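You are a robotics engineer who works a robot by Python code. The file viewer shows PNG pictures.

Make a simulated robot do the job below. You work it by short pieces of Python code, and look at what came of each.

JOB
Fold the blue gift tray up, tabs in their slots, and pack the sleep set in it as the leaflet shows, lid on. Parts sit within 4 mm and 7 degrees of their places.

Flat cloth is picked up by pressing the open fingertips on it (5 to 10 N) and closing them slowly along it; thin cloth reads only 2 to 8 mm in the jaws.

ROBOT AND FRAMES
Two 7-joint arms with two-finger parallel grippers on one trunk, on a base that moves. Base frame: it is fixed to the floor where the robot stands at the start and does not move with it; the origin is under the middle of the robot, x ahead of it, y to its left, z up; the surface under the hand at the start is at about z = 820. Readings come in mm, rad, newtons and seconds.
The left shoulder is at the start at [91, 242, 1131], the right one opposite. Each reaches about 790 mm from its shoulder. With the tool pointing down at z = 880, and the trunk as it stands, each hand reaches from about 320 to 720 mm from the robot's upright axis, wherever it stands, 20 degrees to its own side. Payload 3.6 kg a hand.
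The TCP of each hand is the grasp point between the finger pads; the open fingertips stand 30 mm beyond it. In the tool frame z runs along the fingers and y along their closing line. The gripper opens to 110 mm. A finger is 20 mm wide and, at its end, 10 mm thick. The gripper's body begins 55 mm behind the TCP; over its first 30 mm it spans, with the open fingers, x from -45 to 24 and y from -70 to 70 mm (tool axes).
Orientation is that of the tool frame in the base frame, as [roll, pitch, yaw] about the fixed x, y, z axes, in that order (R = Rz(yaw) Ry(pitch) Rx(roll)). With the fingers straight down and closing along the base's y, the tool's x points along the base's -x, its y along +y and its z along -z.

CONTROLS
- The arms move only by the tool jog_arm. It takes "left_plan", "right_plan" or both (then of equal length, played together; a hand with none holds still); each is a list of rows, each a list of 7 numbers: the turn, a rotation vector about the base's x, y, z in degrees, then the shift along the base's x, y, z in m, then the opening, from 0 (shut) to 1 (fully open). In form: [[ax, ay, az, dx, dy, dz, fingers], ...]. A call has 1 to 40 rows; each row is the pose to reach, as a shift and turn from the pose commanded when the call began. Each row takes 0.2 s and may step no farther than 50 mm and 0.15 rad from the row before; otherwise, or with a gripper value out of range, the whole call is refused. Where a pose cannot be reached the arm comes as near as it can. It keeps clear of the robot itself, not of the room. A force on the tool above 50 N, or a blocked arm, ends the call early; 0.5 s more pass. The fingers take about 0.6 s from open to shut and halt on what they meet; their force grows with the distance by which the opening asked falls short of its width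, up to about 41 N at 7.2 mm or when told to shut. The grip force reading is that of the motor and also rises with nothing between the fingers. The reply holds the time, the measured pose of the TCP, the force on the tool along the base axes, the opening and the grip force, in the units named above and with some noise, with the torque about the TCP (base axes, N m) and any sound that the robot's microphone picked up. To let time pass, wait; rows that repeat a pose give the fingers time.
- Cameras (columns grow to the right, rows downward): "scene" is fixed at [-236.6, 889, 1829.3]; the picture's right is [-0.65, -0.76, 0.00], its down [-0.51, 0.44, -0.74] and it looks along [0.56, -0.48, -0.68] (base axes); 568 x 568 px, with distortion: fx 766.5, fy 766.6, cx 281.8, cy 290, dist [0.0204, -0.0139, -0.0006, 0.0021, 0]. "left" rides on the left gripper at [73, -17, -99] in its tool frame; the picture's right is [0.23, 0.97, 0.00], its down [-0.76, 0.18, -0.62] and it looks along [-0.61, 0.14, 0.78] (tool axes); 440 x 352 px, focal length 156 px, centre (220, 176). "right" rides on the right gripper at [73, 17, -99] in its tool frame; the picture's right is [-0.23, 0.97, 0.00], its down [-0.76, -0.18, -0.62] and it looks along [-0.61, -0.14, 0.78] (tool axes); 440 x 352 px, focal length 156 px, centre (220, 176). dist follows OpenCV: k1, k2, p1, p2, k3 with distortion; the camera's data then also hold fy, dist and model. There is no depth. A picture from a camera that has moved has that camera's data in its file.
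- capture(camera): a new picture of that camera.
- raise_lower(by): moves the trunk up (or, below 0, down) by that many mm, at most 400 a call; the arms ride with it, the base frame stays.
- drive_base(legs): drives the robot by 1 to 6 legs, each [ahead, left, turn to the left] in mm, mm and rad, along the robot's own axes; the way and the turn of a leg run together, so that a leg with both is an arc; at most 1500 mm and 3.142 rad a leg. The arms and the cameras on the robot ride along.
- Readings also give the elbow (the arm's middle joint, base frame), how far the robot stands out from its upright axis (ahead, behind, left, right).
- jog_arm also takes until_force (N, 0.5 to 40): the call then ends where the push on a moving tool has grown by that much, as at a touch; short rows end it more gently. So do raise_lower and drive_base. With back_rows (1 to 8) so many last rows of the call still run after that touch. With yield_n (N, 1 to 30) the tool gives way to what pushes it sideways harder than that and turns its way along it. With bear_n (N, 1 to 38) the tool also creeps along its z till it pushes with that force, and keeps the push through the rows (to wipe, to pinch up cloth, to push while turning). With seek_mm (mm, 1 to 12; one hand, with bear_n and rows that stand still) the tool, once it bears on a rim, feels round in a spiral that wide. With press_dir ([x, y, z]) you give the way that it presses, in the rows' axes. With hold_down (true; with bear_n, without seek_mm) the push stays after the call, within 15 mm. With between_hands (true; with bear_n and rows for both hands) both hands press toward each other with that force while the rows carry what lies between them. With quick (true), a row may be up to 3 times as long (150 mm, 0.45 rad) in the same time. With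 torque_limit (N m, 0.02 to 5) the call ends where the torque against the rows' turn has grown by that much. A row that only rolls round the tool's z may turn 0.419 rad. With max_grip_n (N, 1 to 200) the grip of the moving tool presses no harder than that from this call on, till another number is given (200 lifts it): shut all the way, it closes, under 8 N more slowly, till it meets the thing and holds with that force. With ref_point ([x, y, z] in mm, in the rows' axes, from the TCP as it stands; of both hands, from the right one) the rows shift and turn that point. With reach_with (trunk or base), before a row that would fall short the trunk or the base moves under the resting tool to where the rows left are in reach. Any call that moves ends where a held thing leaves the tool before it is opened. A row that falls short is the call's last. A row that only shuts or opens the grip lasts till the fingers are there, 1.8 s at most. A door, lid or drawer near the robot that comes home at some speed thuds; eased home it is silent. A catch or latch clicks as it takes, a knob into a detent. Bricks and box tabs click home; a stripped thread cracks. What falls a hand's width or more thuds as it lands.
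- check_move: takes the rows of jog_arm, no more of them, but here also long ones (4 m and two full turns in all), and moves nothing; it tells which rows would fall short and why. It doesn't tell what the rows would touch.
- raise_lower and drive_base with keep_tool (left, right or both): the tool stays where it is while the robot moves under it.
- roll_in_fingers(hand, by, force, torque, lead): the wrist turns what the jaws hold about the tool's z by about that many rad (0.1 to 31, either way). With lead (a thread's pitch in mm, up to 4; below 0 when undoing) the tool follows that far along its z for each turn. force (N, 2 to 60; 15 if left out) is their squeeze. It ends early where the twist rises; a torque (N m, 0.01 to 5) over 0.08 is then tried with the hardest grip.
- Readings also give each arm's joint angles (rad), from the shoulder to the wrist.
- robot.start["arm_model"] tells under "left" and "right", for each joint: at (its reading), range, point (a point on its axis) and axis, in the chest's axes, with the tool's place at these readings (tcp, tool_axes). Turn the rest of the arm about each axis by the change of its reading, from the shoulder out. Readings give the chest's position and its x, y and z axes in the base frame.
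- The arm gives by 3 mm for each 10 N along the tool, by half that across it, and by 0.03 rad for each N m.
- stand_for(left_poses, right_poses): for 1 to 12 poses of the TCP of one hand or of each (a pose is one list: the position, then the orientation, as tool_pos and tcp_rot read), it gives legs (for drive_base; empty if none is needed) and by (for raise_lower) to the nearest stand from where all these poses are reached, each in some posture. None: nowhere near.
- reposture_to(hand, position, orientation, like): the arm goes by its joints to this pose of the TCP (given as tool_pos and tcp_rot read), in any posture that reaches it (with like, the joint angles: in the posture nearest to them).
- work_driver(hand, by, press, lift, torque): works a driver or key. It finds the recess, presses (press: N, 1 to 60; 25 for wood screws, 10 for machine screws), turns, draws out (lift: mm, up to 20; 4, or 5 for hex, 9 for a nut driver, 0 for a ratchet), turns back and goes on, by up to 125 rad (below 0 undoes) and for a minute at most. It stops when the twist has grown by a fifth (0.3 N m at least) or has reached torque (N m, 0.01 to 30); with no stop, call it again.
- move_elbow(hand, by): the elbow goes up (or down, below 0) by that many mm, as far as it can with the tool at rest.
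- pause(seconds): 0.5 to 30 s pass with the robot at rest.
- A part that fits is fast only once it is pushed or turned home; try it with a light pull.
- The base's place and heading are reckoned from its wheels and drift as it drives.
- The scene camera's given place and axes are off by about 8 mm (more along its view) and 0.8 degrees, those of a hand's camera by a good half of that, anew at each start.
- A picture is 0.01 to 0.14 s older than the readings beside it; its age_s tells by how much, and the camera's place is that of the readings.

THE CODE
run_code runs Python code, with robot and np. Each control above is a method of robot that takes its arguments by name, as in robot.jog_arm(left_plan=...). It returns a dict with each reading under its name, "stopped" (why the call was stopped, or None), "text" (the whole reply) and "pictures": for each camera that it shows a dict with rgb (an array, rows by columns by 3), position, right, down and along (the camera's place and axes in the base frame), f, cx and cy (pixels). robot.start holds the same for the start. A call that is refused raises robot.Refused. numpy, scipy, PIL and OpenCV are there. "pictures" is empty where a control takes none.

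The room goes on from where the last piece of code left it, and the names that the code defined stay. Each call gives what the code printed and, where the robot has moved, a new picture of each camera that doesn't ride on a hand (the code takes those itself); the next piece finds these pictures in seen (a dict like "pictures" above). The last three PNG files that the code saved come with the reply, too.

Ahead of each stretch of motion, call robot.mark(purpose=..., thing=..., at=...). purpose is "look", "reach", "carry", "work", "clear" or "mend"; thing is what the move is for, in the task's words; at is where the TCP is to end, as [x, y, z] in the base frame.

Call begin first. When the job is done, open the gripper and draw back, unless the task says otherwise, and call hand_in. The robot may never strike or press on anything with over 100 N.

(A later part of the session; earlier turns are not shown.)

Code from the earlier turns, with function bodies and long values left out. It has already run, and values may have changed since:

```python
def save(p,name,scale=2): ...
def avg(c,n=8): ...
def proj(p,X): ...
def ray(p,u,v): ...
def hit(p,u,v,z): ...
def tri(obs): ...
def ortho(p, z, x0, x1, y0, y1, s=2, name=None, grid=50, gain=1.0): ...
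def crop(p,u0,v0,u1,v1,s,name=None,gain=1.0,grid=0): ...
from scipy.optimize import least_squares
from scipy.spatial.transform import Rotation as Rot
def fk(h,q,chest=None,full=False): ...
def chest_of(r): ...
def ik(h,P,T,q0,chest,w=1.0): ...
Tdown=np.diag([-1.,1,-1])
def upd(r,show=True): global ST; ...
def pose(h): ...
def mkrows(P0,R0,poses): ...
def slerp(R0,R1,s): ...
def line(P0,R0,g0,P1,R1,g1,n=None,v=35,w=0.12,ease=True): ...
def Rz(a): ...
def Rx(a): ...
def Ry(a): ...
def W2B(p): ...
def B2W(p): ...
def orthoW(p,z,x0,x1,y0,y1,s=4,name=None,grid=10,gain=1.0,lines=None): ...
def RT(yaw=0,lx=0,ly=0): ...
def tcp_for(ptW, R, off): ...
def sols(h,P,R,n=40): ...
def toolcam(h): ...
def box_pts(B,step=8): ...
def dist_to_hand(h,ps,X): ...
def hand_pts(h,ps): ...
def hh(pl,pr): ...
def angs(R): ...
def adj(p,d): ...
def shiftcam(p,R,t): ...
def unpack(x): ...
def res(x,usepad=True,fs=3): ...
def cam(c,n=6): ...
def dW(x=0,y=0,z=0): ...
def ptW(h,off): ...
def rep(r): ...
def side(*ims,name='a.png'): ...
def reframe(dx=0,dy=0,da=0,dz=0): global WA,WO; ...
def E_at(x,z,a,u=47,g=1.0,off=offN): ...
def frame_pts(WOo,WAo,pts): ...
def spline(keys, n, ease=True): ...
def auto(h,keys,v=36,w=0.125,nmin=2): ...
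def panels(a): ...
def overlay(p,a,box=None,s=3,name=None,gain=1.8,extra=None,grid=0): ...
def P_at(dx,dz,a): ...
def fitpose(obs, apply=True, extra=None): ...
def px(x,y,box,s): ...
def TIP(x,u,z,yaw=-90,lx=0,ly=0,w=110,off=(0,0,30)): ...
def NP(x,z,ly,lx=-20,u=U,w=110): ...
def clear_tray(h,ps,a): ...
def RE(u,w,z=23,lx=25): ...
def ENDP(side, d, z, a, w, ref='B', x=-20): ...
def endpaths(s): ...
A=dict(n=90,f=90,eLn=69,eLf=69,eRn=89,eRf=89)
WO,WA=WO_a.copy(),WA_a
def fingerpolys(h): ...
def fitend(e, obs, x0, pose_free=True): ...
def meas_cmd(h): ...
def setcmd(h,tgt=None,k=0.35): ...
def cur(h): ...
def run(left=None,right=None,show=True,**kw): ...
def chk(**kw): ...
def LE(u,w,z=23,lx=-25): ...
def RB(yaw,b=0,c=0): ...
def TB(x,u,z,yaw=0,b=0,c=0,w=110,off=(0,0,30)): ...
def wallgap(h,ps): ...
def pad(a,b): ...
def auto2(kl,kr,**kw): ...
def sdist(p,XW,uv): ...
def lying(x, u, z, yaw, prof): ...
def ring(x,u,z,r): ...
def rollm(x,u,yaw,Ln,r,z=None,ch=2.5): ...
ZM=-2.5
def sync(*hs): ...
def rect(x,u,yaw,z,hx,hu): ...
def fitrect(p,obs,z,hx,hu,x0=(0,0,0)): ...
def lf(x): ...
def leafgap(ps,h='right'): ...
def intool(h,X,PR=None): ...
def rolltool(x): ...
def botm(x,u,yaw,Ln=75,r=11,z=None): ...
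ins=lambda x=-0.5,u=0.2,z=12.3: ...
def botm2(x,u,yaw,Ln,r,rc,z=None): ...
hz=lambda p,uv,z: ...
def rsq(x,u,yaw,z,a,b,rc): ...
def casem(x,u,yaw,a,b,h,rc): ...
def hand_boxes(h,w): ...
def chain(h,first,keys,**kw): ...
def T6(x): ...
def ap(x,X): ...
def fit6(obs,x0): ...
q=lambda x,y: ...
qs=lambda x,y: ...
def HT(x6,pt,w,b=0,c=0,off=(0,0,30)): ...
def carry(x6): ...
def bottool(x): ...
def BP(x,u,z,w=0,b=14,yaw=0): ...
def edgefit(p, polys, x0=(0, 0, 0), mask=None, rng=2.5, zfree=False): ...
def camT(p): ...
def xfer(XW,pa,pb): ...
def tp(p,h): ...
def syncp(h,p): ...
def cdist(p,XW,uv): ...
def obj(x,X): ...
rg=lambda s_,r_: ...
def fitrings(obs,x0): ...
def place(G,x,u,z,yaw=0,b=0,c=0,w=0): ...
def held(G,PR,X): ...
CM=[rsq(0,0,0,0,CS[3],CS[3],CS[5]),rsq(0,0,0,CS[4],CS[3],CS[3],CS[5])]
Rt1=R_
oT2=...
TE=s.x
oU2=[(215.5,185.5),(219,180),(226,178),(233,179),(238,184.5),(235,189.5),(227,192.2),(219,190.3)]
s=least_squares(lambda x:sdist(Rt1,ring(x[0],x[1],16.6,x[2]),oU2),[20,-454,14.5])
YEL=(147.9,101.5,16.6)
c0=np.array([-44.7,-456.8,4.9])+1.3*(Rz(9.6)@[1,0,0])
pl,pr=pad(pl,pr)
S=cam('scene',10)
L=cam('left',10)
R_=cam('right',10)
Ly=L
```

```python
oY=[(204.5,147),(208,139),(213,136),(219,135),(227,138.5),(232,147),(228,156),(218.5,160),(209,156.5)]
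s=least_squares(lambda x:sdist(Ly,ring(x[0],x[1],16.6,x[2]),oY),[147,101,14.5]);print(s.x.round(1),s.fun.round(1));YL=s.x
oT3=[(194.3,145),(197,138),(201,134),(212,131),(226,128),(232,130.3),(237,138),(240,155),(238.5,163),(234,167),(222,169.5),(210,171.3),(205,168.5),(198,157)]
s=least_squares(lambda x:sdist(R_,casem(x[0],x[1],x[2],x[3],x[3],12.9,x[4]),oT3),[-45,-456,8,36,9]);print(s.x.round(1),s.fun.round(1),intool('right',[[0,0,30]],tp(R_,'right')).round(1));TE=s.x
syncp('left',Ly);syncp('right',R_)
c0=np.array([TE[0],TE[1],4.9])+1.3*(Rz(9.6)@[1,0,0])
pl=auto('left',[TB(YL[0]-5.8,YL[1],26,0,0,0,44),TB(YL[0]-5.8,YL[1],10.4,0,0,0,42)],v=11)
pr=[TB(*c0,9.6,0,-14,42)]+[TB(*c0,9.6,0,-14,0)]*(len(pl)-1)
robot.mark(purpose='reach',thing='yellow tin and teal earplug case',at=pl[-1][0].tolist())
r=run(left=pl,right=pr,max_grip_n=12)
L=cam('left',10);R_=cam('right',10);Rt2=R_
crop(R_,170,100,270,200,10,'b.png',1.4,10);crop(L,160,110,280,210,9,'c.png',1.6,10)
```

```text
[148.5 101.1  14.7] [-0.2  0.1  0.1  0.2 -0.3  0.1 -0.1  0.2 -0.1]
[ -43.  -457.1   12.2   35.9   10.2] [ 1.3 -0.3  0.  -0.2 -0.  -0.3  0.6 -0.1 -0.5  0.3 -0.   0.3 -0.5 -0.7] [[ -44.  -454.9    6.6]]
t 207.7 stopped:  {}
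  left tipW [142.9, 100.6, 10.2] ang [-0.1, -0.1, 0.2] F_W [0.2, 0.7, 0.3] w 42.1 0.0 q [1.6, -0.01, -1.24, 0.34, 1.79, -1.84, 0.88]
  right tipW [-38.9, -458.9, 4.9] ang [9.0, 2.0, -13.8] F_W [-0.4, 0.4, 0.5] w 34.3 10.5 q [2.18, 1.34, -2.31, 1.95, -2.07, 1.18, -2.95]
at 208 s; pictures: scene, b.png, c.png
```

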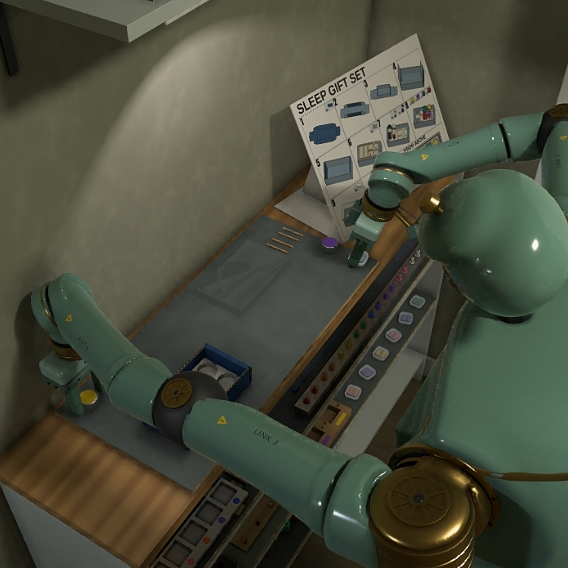

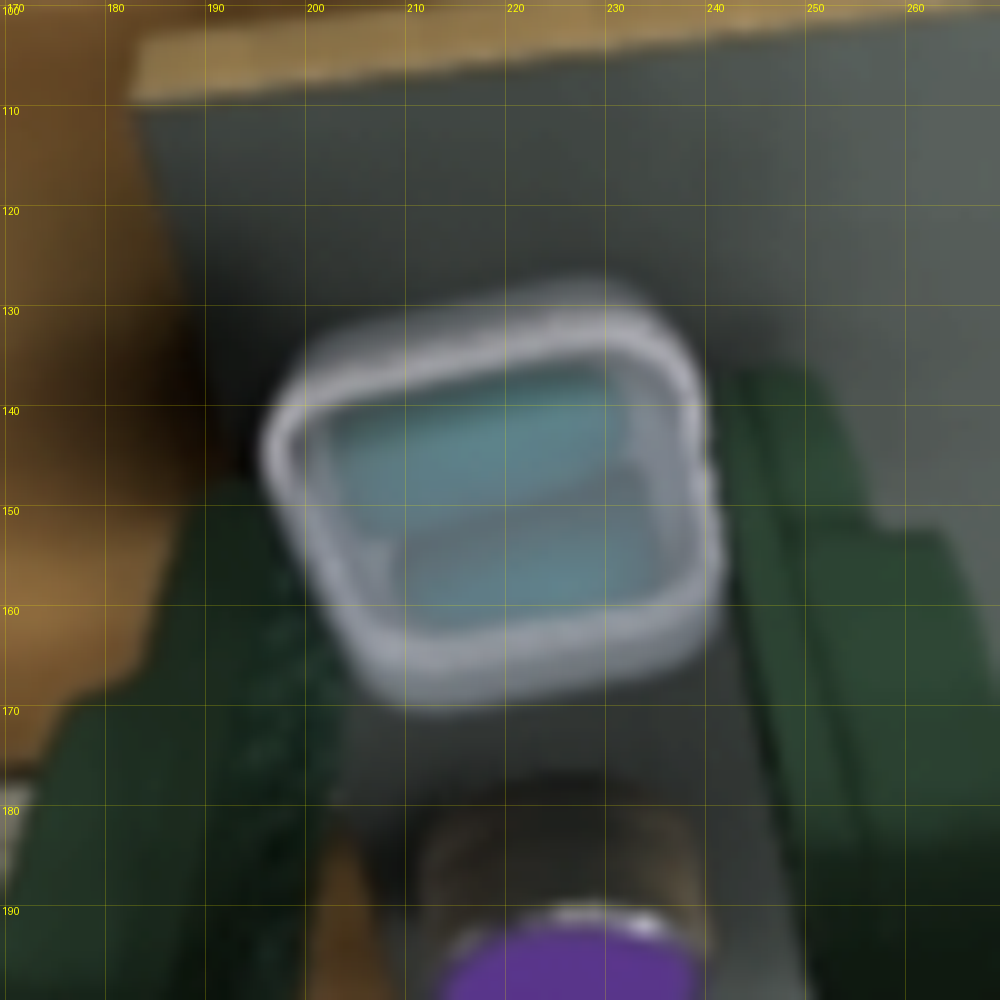

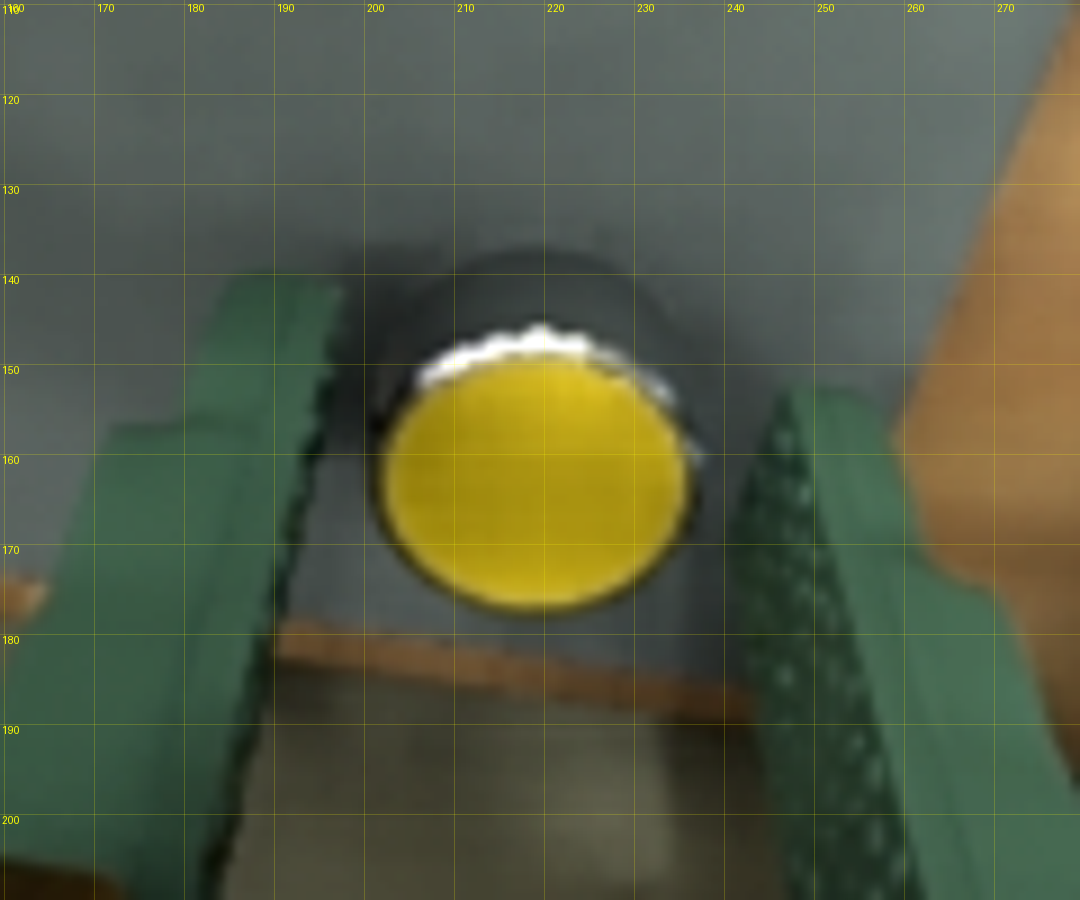

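```python
oY=[(201.7,162.5),(206,154),(212,150.3),(220,148.7),(229,152),(236,162.5),(232,172),(219,177.3),(207,172.7)];oYb=[(219,137),(210,139.3),(229,140)]
def tinfit(p,h,oY,oYb):
    PR=tp(p,h)
    s=least_squares(lambda x:np.r_[sdist(p,intool(h,ring(x[0],x[1],x[2],x[3]),PR),oY),cdist(p,intool(h,ring(x[0],x[1],x[2]+18.5,15.7),PR),oYb),(x[3]-14.6)*2],[-6,0,24,14.6]);print(s.x.round(1),s.fun.round(1));return s.x
x=tinfit(L,'left',oY,oYb)
oT4=[(195.5,144),(198,137),(202,132.5),(214,129.5),(228,126.7),(234,129),(239.7,137),(242.3,155),(241,163),(236,167),(224,169.5),(212,171.2),(206,168.3),(199.3,157)]
s=least_squares(lambda x:sdist(Rt2,casem(x[0],x[1],9.3,36,36,12.9,10),oT4),[-45,-456]);print(s.x.round(1),s.fun.round(1))
Pt,Rt=tp(Rt2,'right');yw=np.degrees(np.arctan2(*(-(Rz(WA).T@Rt[:,1])[[0,1]]*[1,-1])));print(yw)
GT=(Rt.T@Rz(WA)@Rz(yw),Rt.T@(W2B([s.x[0],s.x[1],ZM])-Pt));print(GT[1].round(1),Rot.from_matrix(GT[0]@Tdown).as_euler('xyz',degrees=True).round(1))
```

```text
[-2.3 -0.5 20.1 14.4] [ 0.2 -0.2 -0.2  0.2 -0.4  0.  -0.1  0.1 -0.3  0.2  0.1  0.1 -0.4]
[ -41.9 -458.1] [ 1.4 -0.1  0.2 -0.   0.1 -0.5  0.8  0.2 -0.1  0.3  0.3  0.4 -0.4 -0.4]
9.19740642464746
[ 3.1 -0.4 36.8] [-0.3 14.1  0. ]
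at 208 s; pictures: none, as the robot has not moved
```

```python
P,R,_=cur('left')
r=run(left=[(P,R,0.0)]*4,max_grip_n=14)
Ly2=cam('left',10)
sync('left','right')
kl=[TB(141,102,34,-2,0,0,0),TB(110,120,60,-20,0,0,0),TB(75,140,64,-40,0,0,0)]
kr=[place(GT,-42,-456,22,9,0,0),place(GT,-25,-360,56,4,2,0),place(GT,8,-120,60,0,6,0),place(GT,20.8,-12.4,48,0,9,0)]
pr=auto('right',kr,v=42);pl=auto('left',kl,nmin=12);pl,pr=pad(pl,pr)
c_=[hh(a,b) for a,b in zip(pl,pr)];print(len(pl),c_,wallgap('left',pl),clear_tray('right',pr,A));chk(left=pl,right=pr)
```

```text
t 209.2 stopped:  {'left_mean force': [-0.05, 0.06, 0.45], 'right_mean force': [-0.17, 0.08, -0.06]}
  left tipW [142.8, 101.3, 10.1] ang [-0.2, 0.3, 0.1] F_W [-0.9, -0.0, 0.7] w 31.9 11.2 q [1.6, 0.0, -1.24, 0.37, 1.78, -1.85, 0.9]
  right tipW [-39.1, -456.4, 4.1] ang [9.0, 2.0, -13.8] F_W [0.3, -0.7, -0.7] w 34.3 10.9 q [2.18, 1.34, -2.31, 1.95, -2.07, 1.18, -2.95]
17 [464.4, 464.1, 454.6, 434.2, 407.4, 380.1, 347.1, 308.5, 268.4, 228.7, 191.3, 158.0, 128.9, 103.7, 82.1, 64.4, 50.9] [27.0, 27.0, 28.0, 30.0, 35.0, 40.0, 45.0, 50.0, 56.0, 61.0, 66.0, 70.0, 70.0, 70.0, 70.0, 70.0, 70.0] [322.7, 324.6, 317.9, 300.3, 274.7, 246.4, 216.7, 184.7, 152.7, 112.8, 75.6, 44.3, 25.9, 20.7, 25.0, 25.4, 22.1]
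every row is in reach
at 209 s; pictures: scene
```

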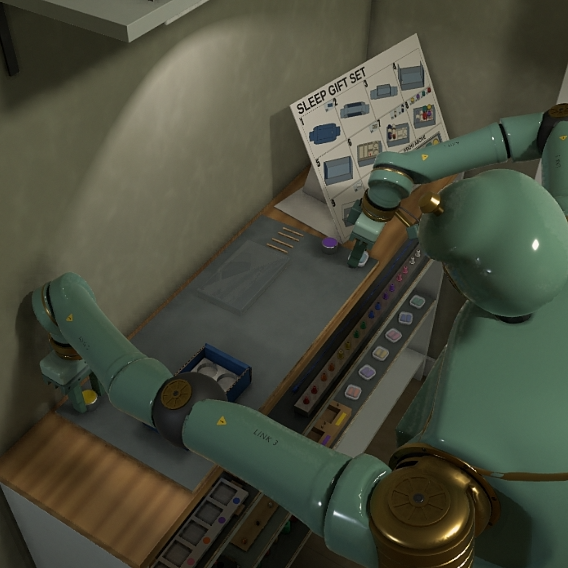

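```python
robot.mark(purpose='carry',thing='teal earplug case',at=pr[-1][0].tolist())
r=run(left=pl,right=pr)
L=cam('left',10);R_=cam('right',10);Ly3=L
def ins(x=0,u=0,z=12.3): return [rect(x,u,0,z,43.5,73.7),rect(x,u+55.2,0,z,39.5,15.15),rect(x,u+23,0,z,39.5,12.65),rect(x+20.8,u-12.4,0,z,18.65,18.65),rect(x-20.8,u-12.4,0,z,18.65,18.65),ring(x+20.5,u-52.8,z,17.2),ring(x-20.5,u-52.8,z,17.2),rect(x,u,0,38,47.5,83.5),rect(x,u,0,38,44.8,74.5)]
print(edgefit(R_,[ins()[i] for i in(5,6)],mask=lambda uv,X:(uv[:,0]<192)&(X[:,0]>-30)),held(GT,tp(R_,'right'),[[0,0,0]]).round(1))
overlay(R_,None,(120,40,330,200),5,'a.png',1.7,extra=ins(0,0),grid=20)
overlay(L,None,(0,20,260,220),4,'b.png',1.7,extra=ins(0,0),grid=20)
```

```text
t 213.2 stopped:  {}
  left tipW [77.3, 140.3, 63.2] ang [-39.9, -0.3, 0.4] F_W [-0.5, 0.7, -0.1] w 31.9 12.0 q [1.51, 0.43, -1.16, 1.2, 2.02, -2.19, 0.74]
  right tipW [22.1, -13.5, 54.9] ang [-1.9, 8.5, -14.6] F_W [0.3, 0.0, 0.2] w 34.3 11.7 q [1.89, 0.16, -1.85, 1.52, -2.04, 1.33, -2.07]
(array([ 1.1 ,  0.73, -0.27, -0.04]), 60, 0.22) [[ 18.9 -12.   47.5]]
at 213 s; pictures: scene, a.png, b.png
```

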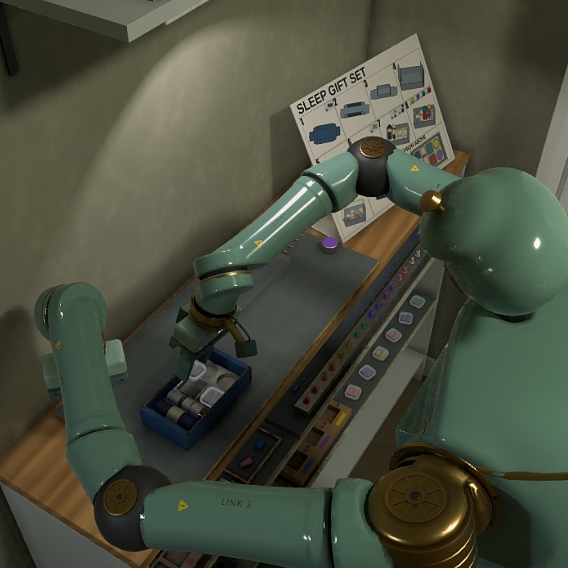

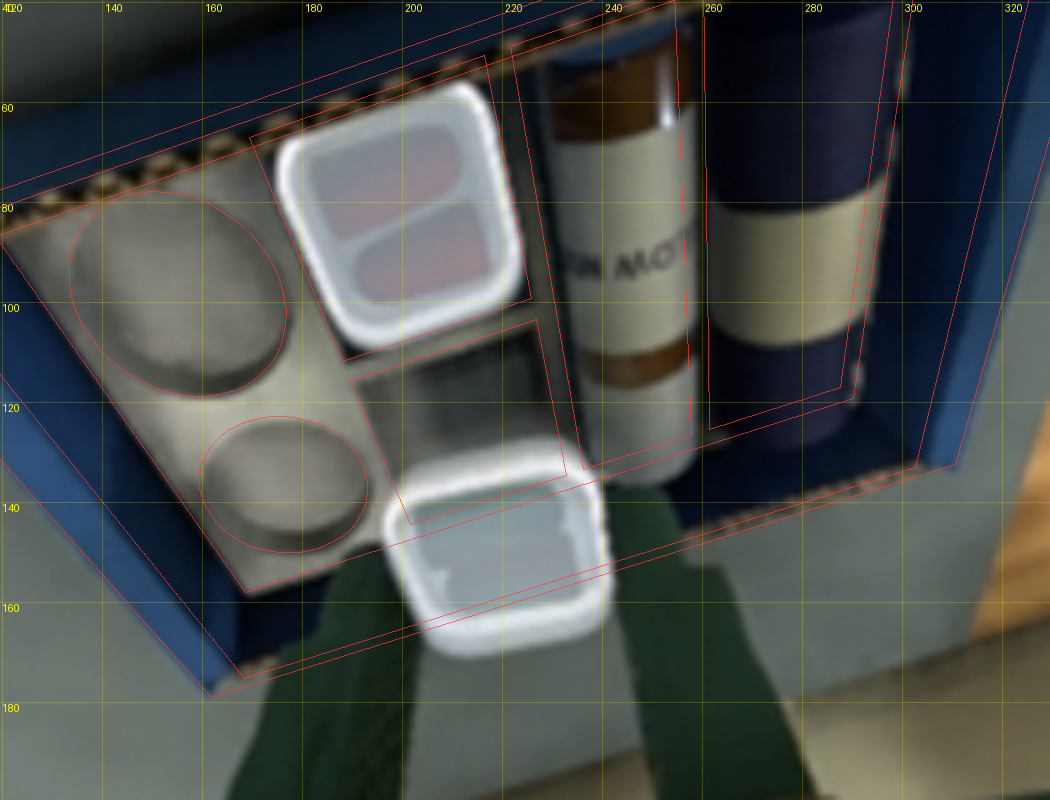

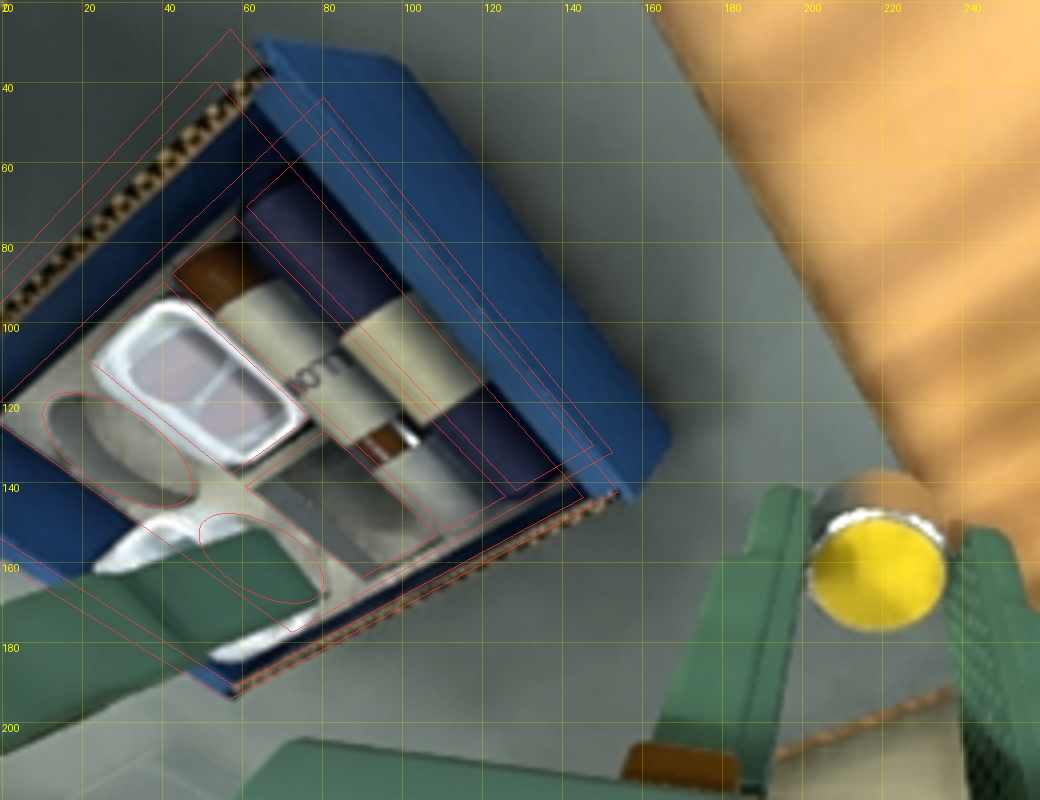

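```python
syncp('right',R_)
ps=[place(GT,21.7,-11.5,z,0,b,0) for z,b in((40,9),(30,9.5),(23,10),(19,10))]
r=run(right=ps)
L=cam('left',10);R_=cam('right',10)
e_=edgefit(R_,[ins(1,0.7)[i] for i in(5,6)],mask=lambda uv,X:(uv[:,0]<186)&(X[:,0]>-30));print(e_,held(GT,tp(R_,'right'),[[0,0,0]]).round(1))
overlay(R_,None,(130,70,290,200),6.5,'a.png',1.6,extra=ins(1,0.7)+[held(GT,tp(R_,'right'),CM[0])],grid=20)
overlay(L,None,(20,100,140,200),8,'b.png',1.6,extra=ins(1,0.7),grid=20)
```

```text
t 214.3 stopped:  {}
  left tipW [76.5, 141.6, 63.9] ang [-39.9, -0.3, 0.4] F_W [0.3, 0.3, 0.5] w 31.9 11.7 q [1.51, 0.43, -1.16, 1.21, 2.02, -2.19, 0.74]
  right tipW [25.2, -14.1, 27.1] ang [-2.4, 9.2, -14.3] F_W [1.3, 0.1, -0.4] w 34.3 10.9 q [1.83, 0.16, -1.87, 1.48, -2.06, 1.28, -2.05]
(array([ 0.16, -0.57, -0.17, -0.09]), 61, 0.15) [[ 23.3 -12.7  19.4]]
at 214 s; pictures: scene, a.png, b.png
```

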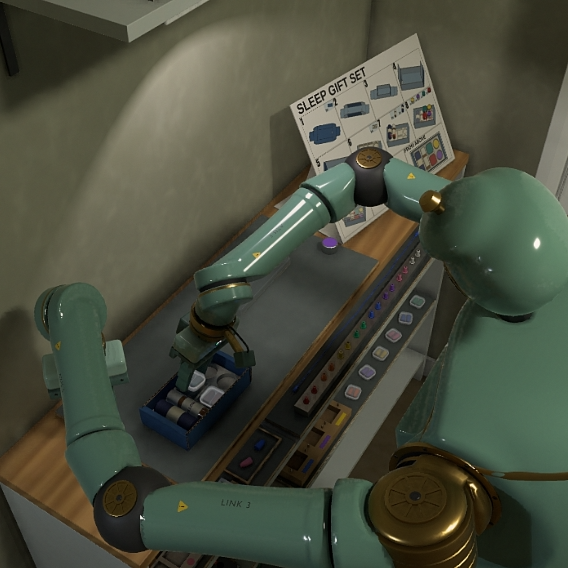

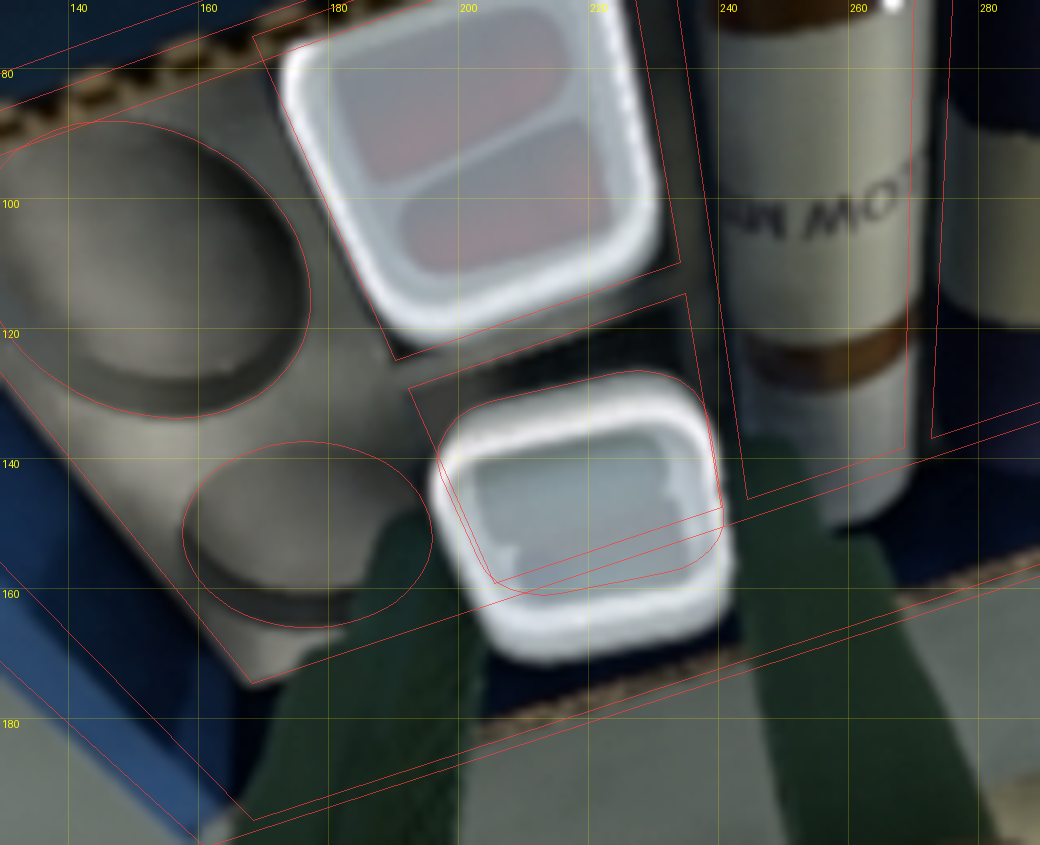

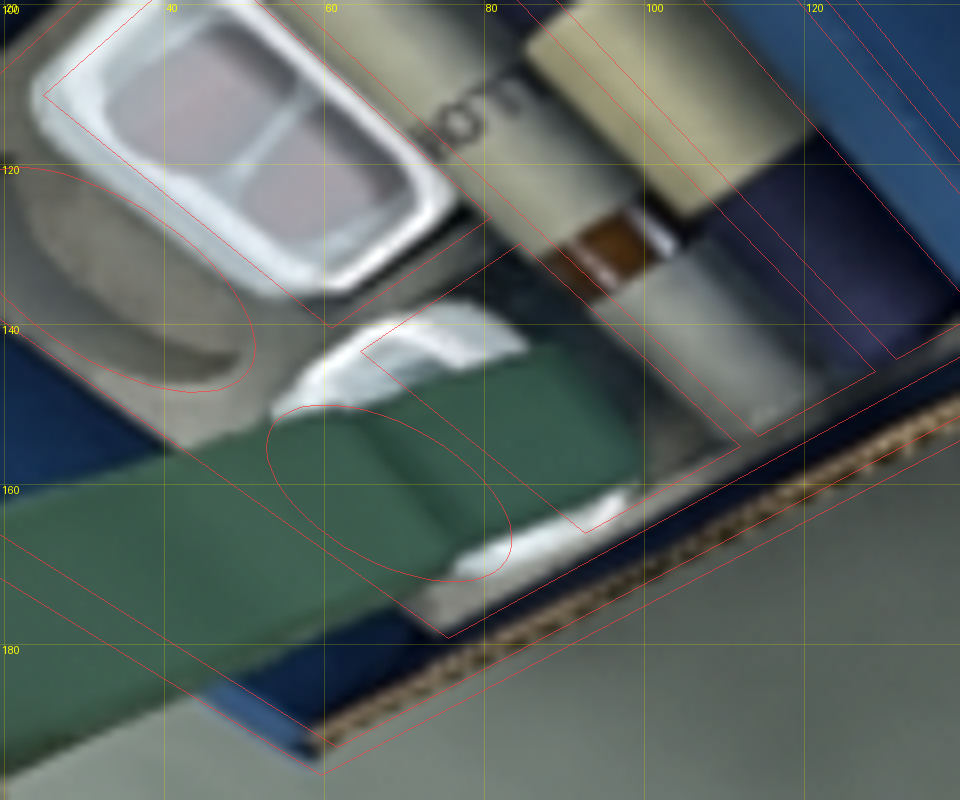

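```python
print(hz(L,(87,167),25.5),hz(L,(110,157.5),12.3))
syncp('right',R_)
r=run(right=[place(GT,21.9,-11.9,17,0,10,0),place(GT,21.9,-11.9,13.6,0,10,0)],until_force=2.5)
P,R,_=cur('right')
ps=[(P,R,38.5/110),(P,R,38.5/110),(P+dW(0,-0.5,3),R,38.5/110),(P+dW(-1,-2,12),R,39/110),(P+dW(-2,-4,26),R,40/110)]
robot.mark(purpose='clear',thing='teal earplug case',at=ps[-1][0].tolist())
r=run(right=ps)
L=cam('left',10);R_=cam('right',10)
overlay(R_,None,(130,50,290,180),6.5,'a.png',1.5,extra=ins(1,0.5),grid=20)
overlay(L,None,(10,90,130,200),8,'b.png',1.5,extra=ins(1,0.7),grid=20)
```

```text
[35.7, -21.6, 25.5] [41.5, 1.9, 12.3]
t 215.2 stopped:  {}
  left tipW [76.4, 141.5, 64.1] ang [-39.9, -0.3, 0.4] F_W [0.8, -0.1, 0.0] w 31.9 11.5 q [1.51, 0.43, -1.16, 1.21, 2.02, -2.19, 0.74]
  right tipW [23.4, -13.9, 19.5] ang [-2.4, 9.2, -14.3] F_W [0.8, -0.2, -0.1] w 34.3 10.9 q [1.82, 0.15, -1.87, 1.49, -2.07, 1.27, -2.03]
t 217.2 stopped:  {}
  left tipW [77.0, 141.6, 64.2] ang [-39.9, -0.3, 0.4] F_W [-0.2, 0.3, -1.1] w 31.9 11.1 q [1.51, 0.43, -1.16, 1.2, 2.02, -2.19, 0.74]
  right tipW [21.9, -17.2, 47.2] ang [-2.5, 9.2, -14.0] F_W [0.6, -0.1, 0.5] w 40.0 0.0 q [1.88, 0.18, -1.85, 1.52, -2.04, 1.31, -2.05]
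at 217 s; pictures: scene, a.png, b.png
```

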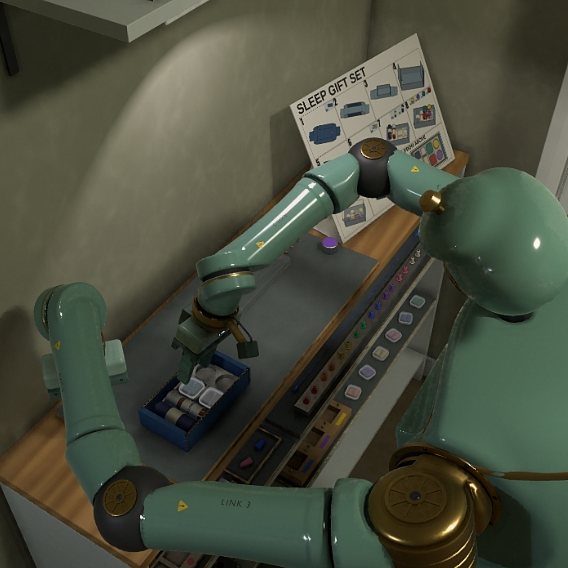

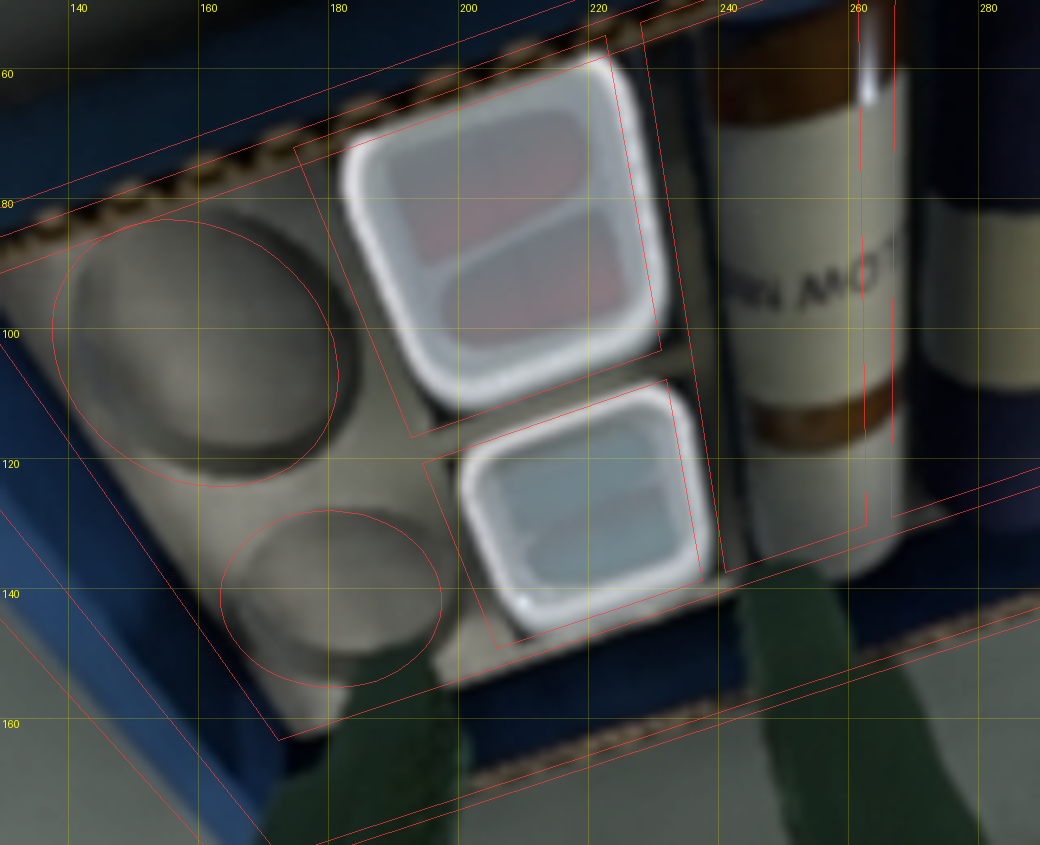

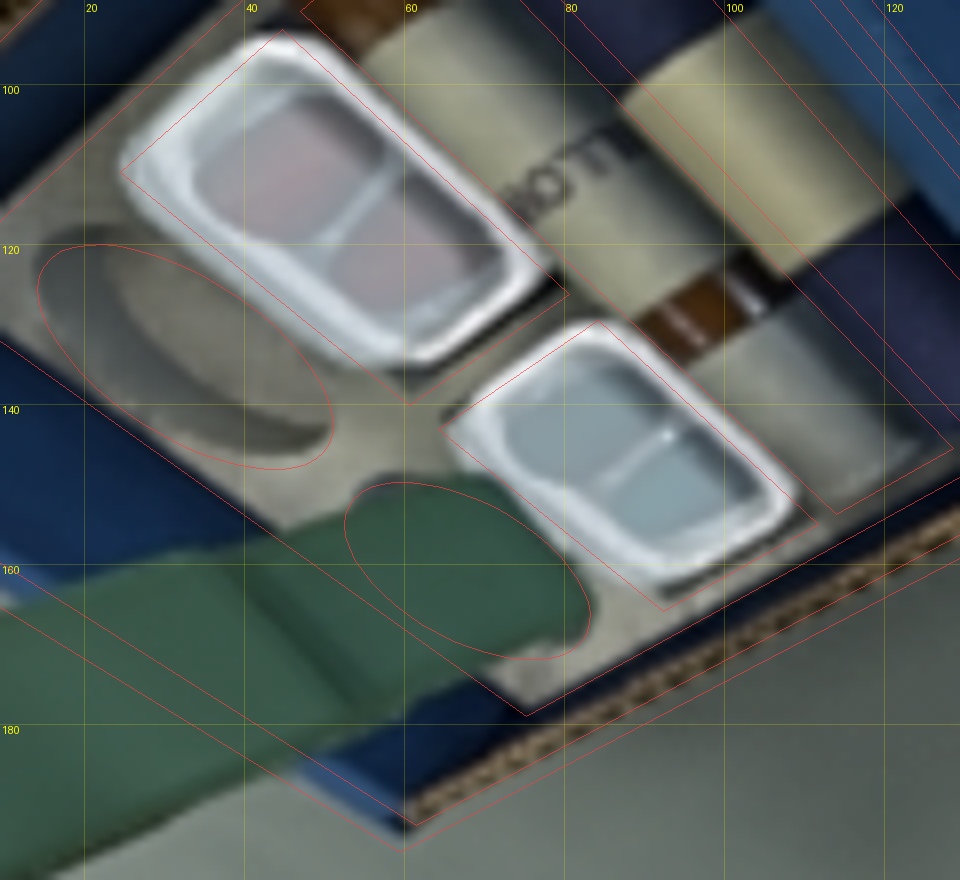

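```python
e_=edgefit(R_,[ins(1,3)[i] for i in(5,6)],mask=lambda uv,X:(uv[:,1]<145)&(X[:,0]>-34));print(e_)
e2=edgefit(L,[ins(0,2)[i] for i in(6,)]);print(e2)
crop(Ly2,190,130,250,185,16,'a.png',1.5,5);crop(Ly3,190,130,250,185,16,'b.png',1.2,5)
```

```text
(array([-0.38,  0.89,  0.38, -0.03]), 58, 0.19)
(array([-0.44,  1.36,  0.  ,  0.09]), 34, 0.14)
at 217 s; pictures: a.png, b.png
```

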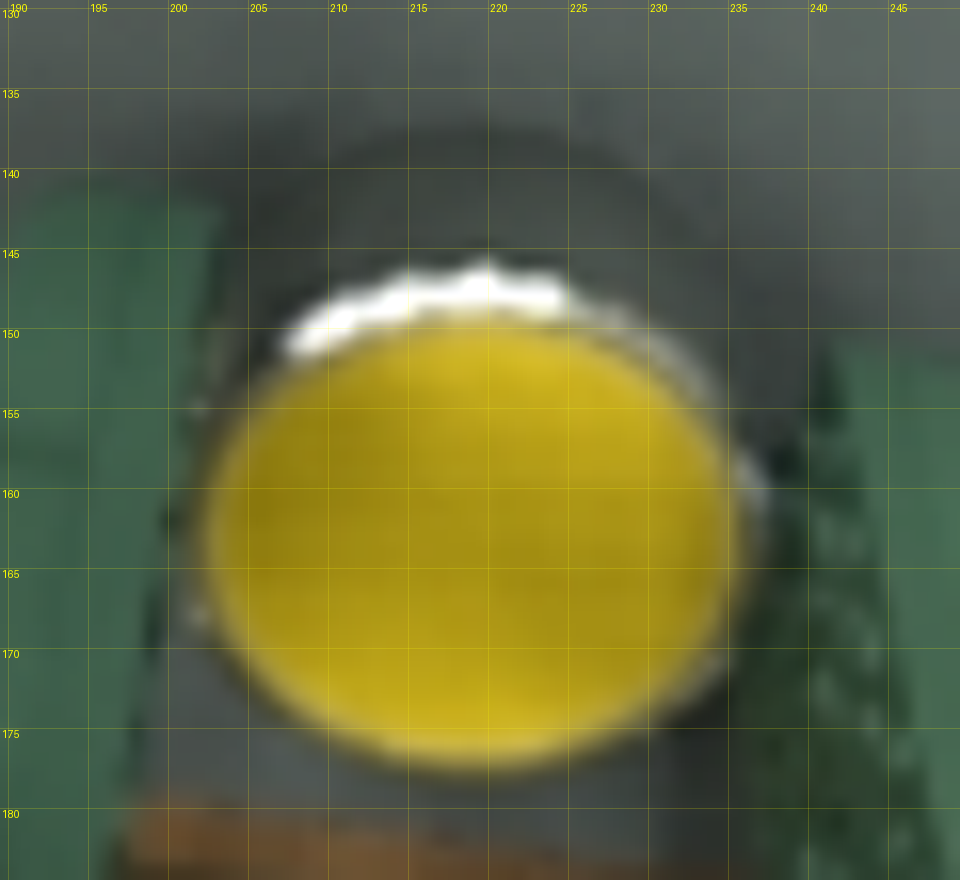

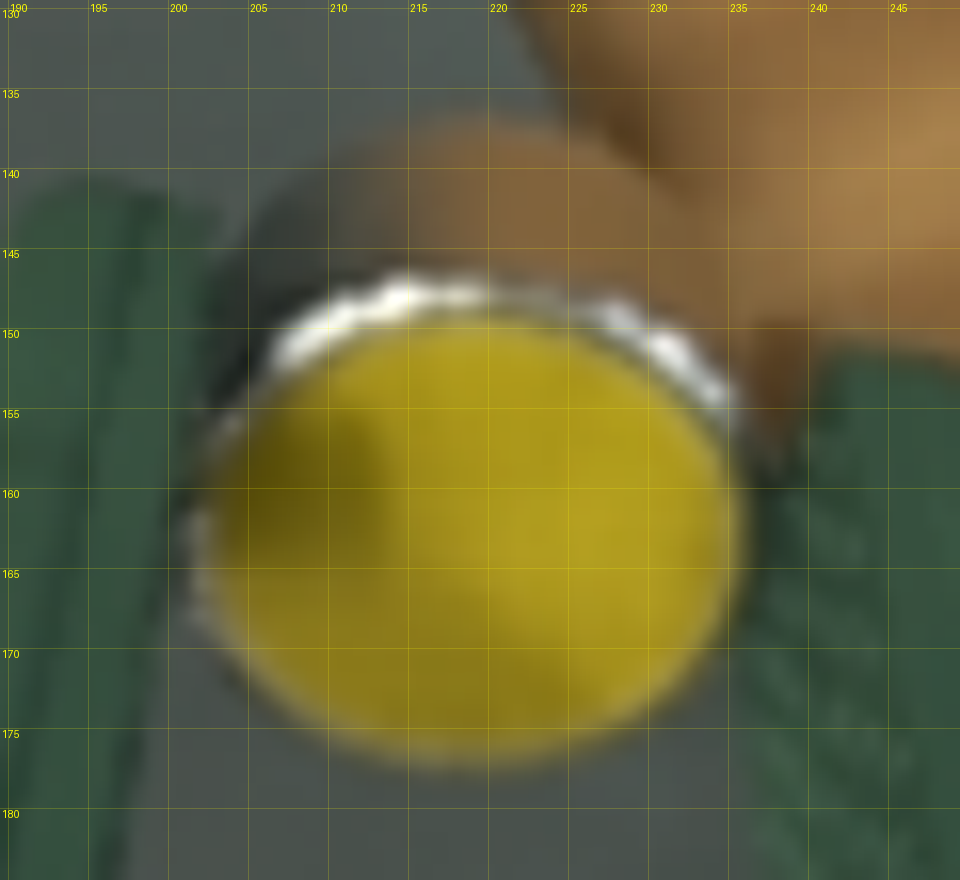

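```python
reframe(0.4,3.5,0)
oY=[(202.2,163),(206,154.3),(212,150.3),(220,149),(229,152),(236,162.5),(232,172),(219,177.4),(207,172.7)];oYb=[(219,137),(210,139.3),(229,140)]
s=least_squares(lambda x:sdist(Ly2,ring(x[0],x[1],16.6,x[2]),oY),[147,98,14.5]);print(s.x.round(1),s.fun.round(1))
s2=least_squares(lambda x:cdist(Ly2,ring(s.x[0],s.x[1],-1.8,x[0]),oYb),[16]);print('bottom radius',s2.x)
Pt,Rt=tp(Ly2,'left');OY=Rt.T@(W2B([s.x[0],s.x[1],ZM])-Pt);print(OY.round(1))
def TN(x,u,z,yaw,w=0,o=None,b=0,c=0): return TB(x,u,z,yaw,b,c,w,off=OY if o is None else o)
PUR=np.array([20,-458.7]);sync('left','right')
kr=[TB(20,-35,62,-6,6,-10,42),TB(15,-170,72,-40,2,-4,44),TB(22,-390,62,-98,0,0,46),TB(PUR[0]+2,PUR[1]+7,44,-110,0,0,46)]
pr=auto('right',kr,v=42);n=len(pr)
pl=[cur('left')]*4+auto('left',[TN(40,40,58,-46),TN(20.5,-52.8,46,-50)],nmin=n-4);pl,pr=pad(pl,pr)
print(n,[hh(a,b) for a,b in zip(pl,pr)],leafgap(pr),clear_tray('right',pr,A),clear_tray('left',pl+[TN(20.5,-52.8,6,-50,32.5),TN(20.5,-52.8,6,-50,37)],A));chk(left=pl+[TN(20.5,-52.8,6,-50)],right=pr+[TB(PUR[0]+2,PUR[1]+5.5,10.5,-110,0,0,42)])
```

```text
[146.5  99.1  14.8] [-0.  -0.   0.1  0.1 -0.2  0.  -0.1  0.3 -0.2]
bottom radius [16.85995982]
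[-5.2  0.1 43.4]
24 [59.0, 61.1, 67.1, 78.1, 87.9, 98.9, 109.5, 117.4, 126.1, 136.1, 131.3, 129.8, 133.1, 141.8, 154.8, 170.4, 185.3, 195.9, 205.8, 214.7, 222.7, 229.7, 235.8, 240.9] [415.0, 412.0, 405.0, 394.0, 379.0, 361.0, 339.0, 317.0, 295.0, 275.0, 255.0, 236.0, 218.0, 201.0, 179.0, 152.0, 124.0, 99.0, 78.0, 60.0, 45.0, 35.0, 30.0, 26.0] [20.1, 21.4, 20.1, 20.4, 23.5, 30.7, 30.6, 34.7, 50.5, 71.0, 94.1, 119.4, 145.9, 166.4, 179.9, 195.8, 213.3, 229.7, 244.6, 258.2, 270.1, 280.6, 289.9, 298.0] [56.5, 56.5, 56.5, 56.5, 51.6, 46.1, 40.4, 35.2, 31.4, 30.1, 30.7, 31.1, 31.4, 32.2, 32.2, 31.7, 30.9, 30.1, 29.2, 28.3, 27.4, 26.5, 25.8, 23.4, 2.5, 0.9]
every row is in reach
at 217 s; pictures: scene
```

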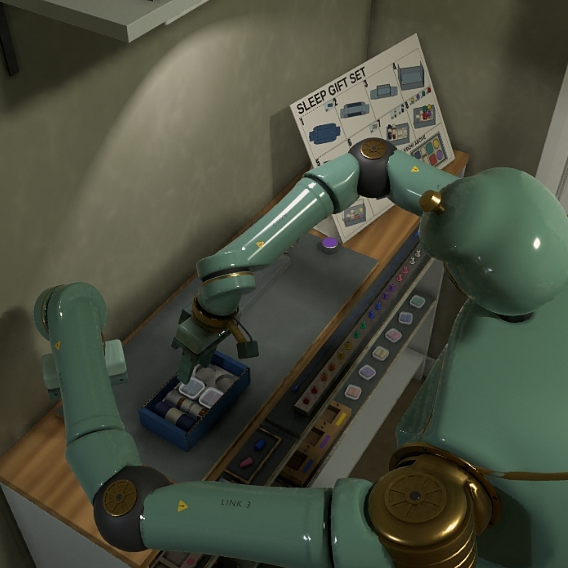

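```python
pl=[cur('left')]*4+auto('left',[TN(40,40,58,-46),TN(20,-45,50,-50),TN(19,-51,34,-50)],nmin=n-4);pl,pr=pad(pl,pr)
assert min(hh(a,b) for a,b in zip(pl,pr))>40 and min(clear_tray('left',pl,A))>8
robot.mark(purpose='carry',thing='yellow tin (right hand goes on to the purple tin)',at=pl[-1][0].tolist())
r=run(left=pl,right=pr)
L=cam('left',10);R_=cam('right',10);Ru=R_
e_=edgefit(L,[ins()[i] for i in(5,6)],mask=lambda uv,X:((uv[:,1]<135)|(uv[:,0]<180)));print(e_,intool('left',[OY],tp(L,'left')).round(1))
overlay(L,None,(110,40,310,200),5.3,'a.png',1.6,extra=ins(0,0),grid=20)
crop(R_,0,0,440,264,2.6,'b.png',1.4,20)
```

```text
t 222.4 stopped:  {}
  left tipW [14.6, -48.4, 47.6] ang [-49.9, -0.0, -0.1] F_W [-1.0, -0.1, -0.2] w 31.9 11.7 q [1.53, 0.11, -1.3, 1.29, 2.01, -2.15, 0.97]
  right tipW [20.9, -451.6, 44.9] ang [-109.8, -0.1, -0.0] F_W [-1.1, -0.1, 0.0] w 44.8 0.1 q [1.95, 1.04, -1.94, 1.51, -1.95, 1.63, -1.23]
(array([ 2.64, -1.58, -2.26,  0.38]), 53, 0.09) [[ 17.9 -51.   35.6]]
at 222 s; pictures: scene, a.png, b.png
```

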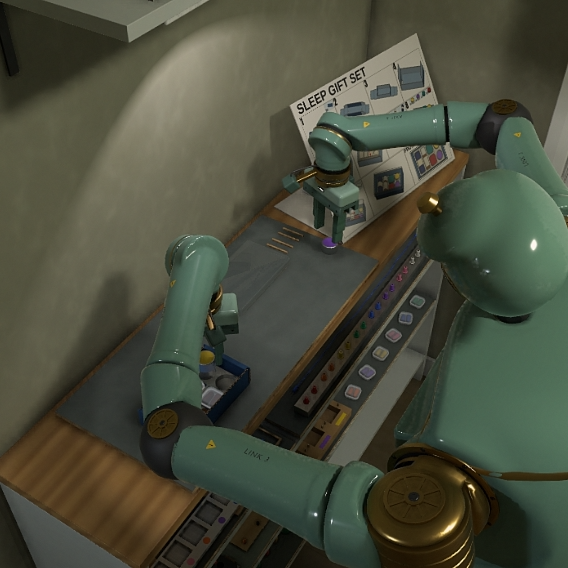

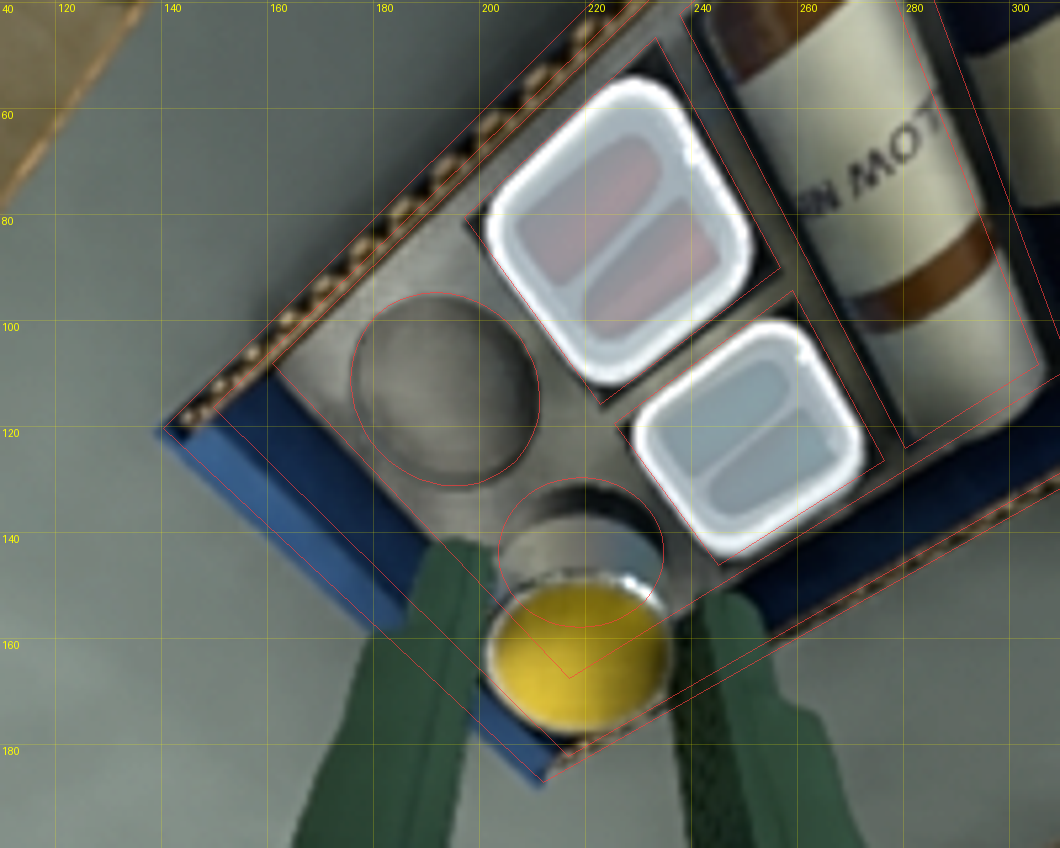

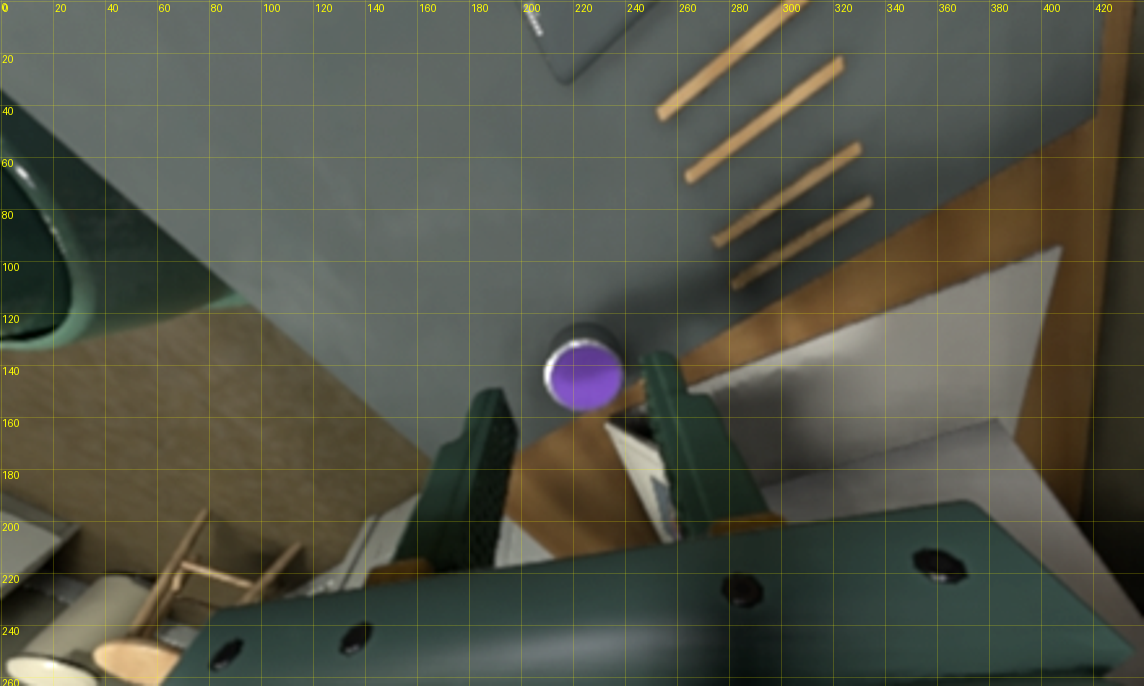

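```python
syncp('left',L)
r=run(left=[TN(19,-51.3,27,-50),TN(19.6,-51.9,21,-50),TN(20.6,-52.9,15.5,-50)],until_force=2.5)
L=cam('left',10)
def ringfit(p,x0,mask): 
    return edgefit(p,[ring(x0[0],x0[1],12.3,17.2)-[x0[0],x0[1],0]+[x0[0],x0[1],0]],mask=mask)
e_=edgefit(L,[ins()[6]]);print(e_,intool('left',[OY],tp(L,'left')).round(1))
overlay(L,None,(150,70,290,200),7.5,'a.png',1.6,extra=ins(0,0)+[intool('left',ring(OY[0],OY[1],OY[2],16.3),tp(L,'left'))],grid=10)
crop(Ru,200,115,250,165,18,'b.png',1.6,5)
```

```text
t 223.5 stopped:  {}
  left tipW [18.5, -51.2, 29.2] ang [-50.4, 0.1, 0.0] F_W [0.5, 0.5, -0.2] w 31.9 11.0 q [1.49, 0.09, -1.3, 1.25, 1.95, -2.12, 0.92]
  right tipW [20.9, -451.4, 44.5] ang [-109.8, -0.1, -0.0] F_W [0.5, -0.2, 0.4] w 44.8 0.0 q [1.95, 1.04, -1.94, 1.51, -1.96, 1.63, -1.23]
(array([ 0.32, -0.86, -0.  ,  0.23]), 40, 0.08) [[ 20.  -53.9  13.5]]
at 224 s; pictures: scene, a.png, b.png
```

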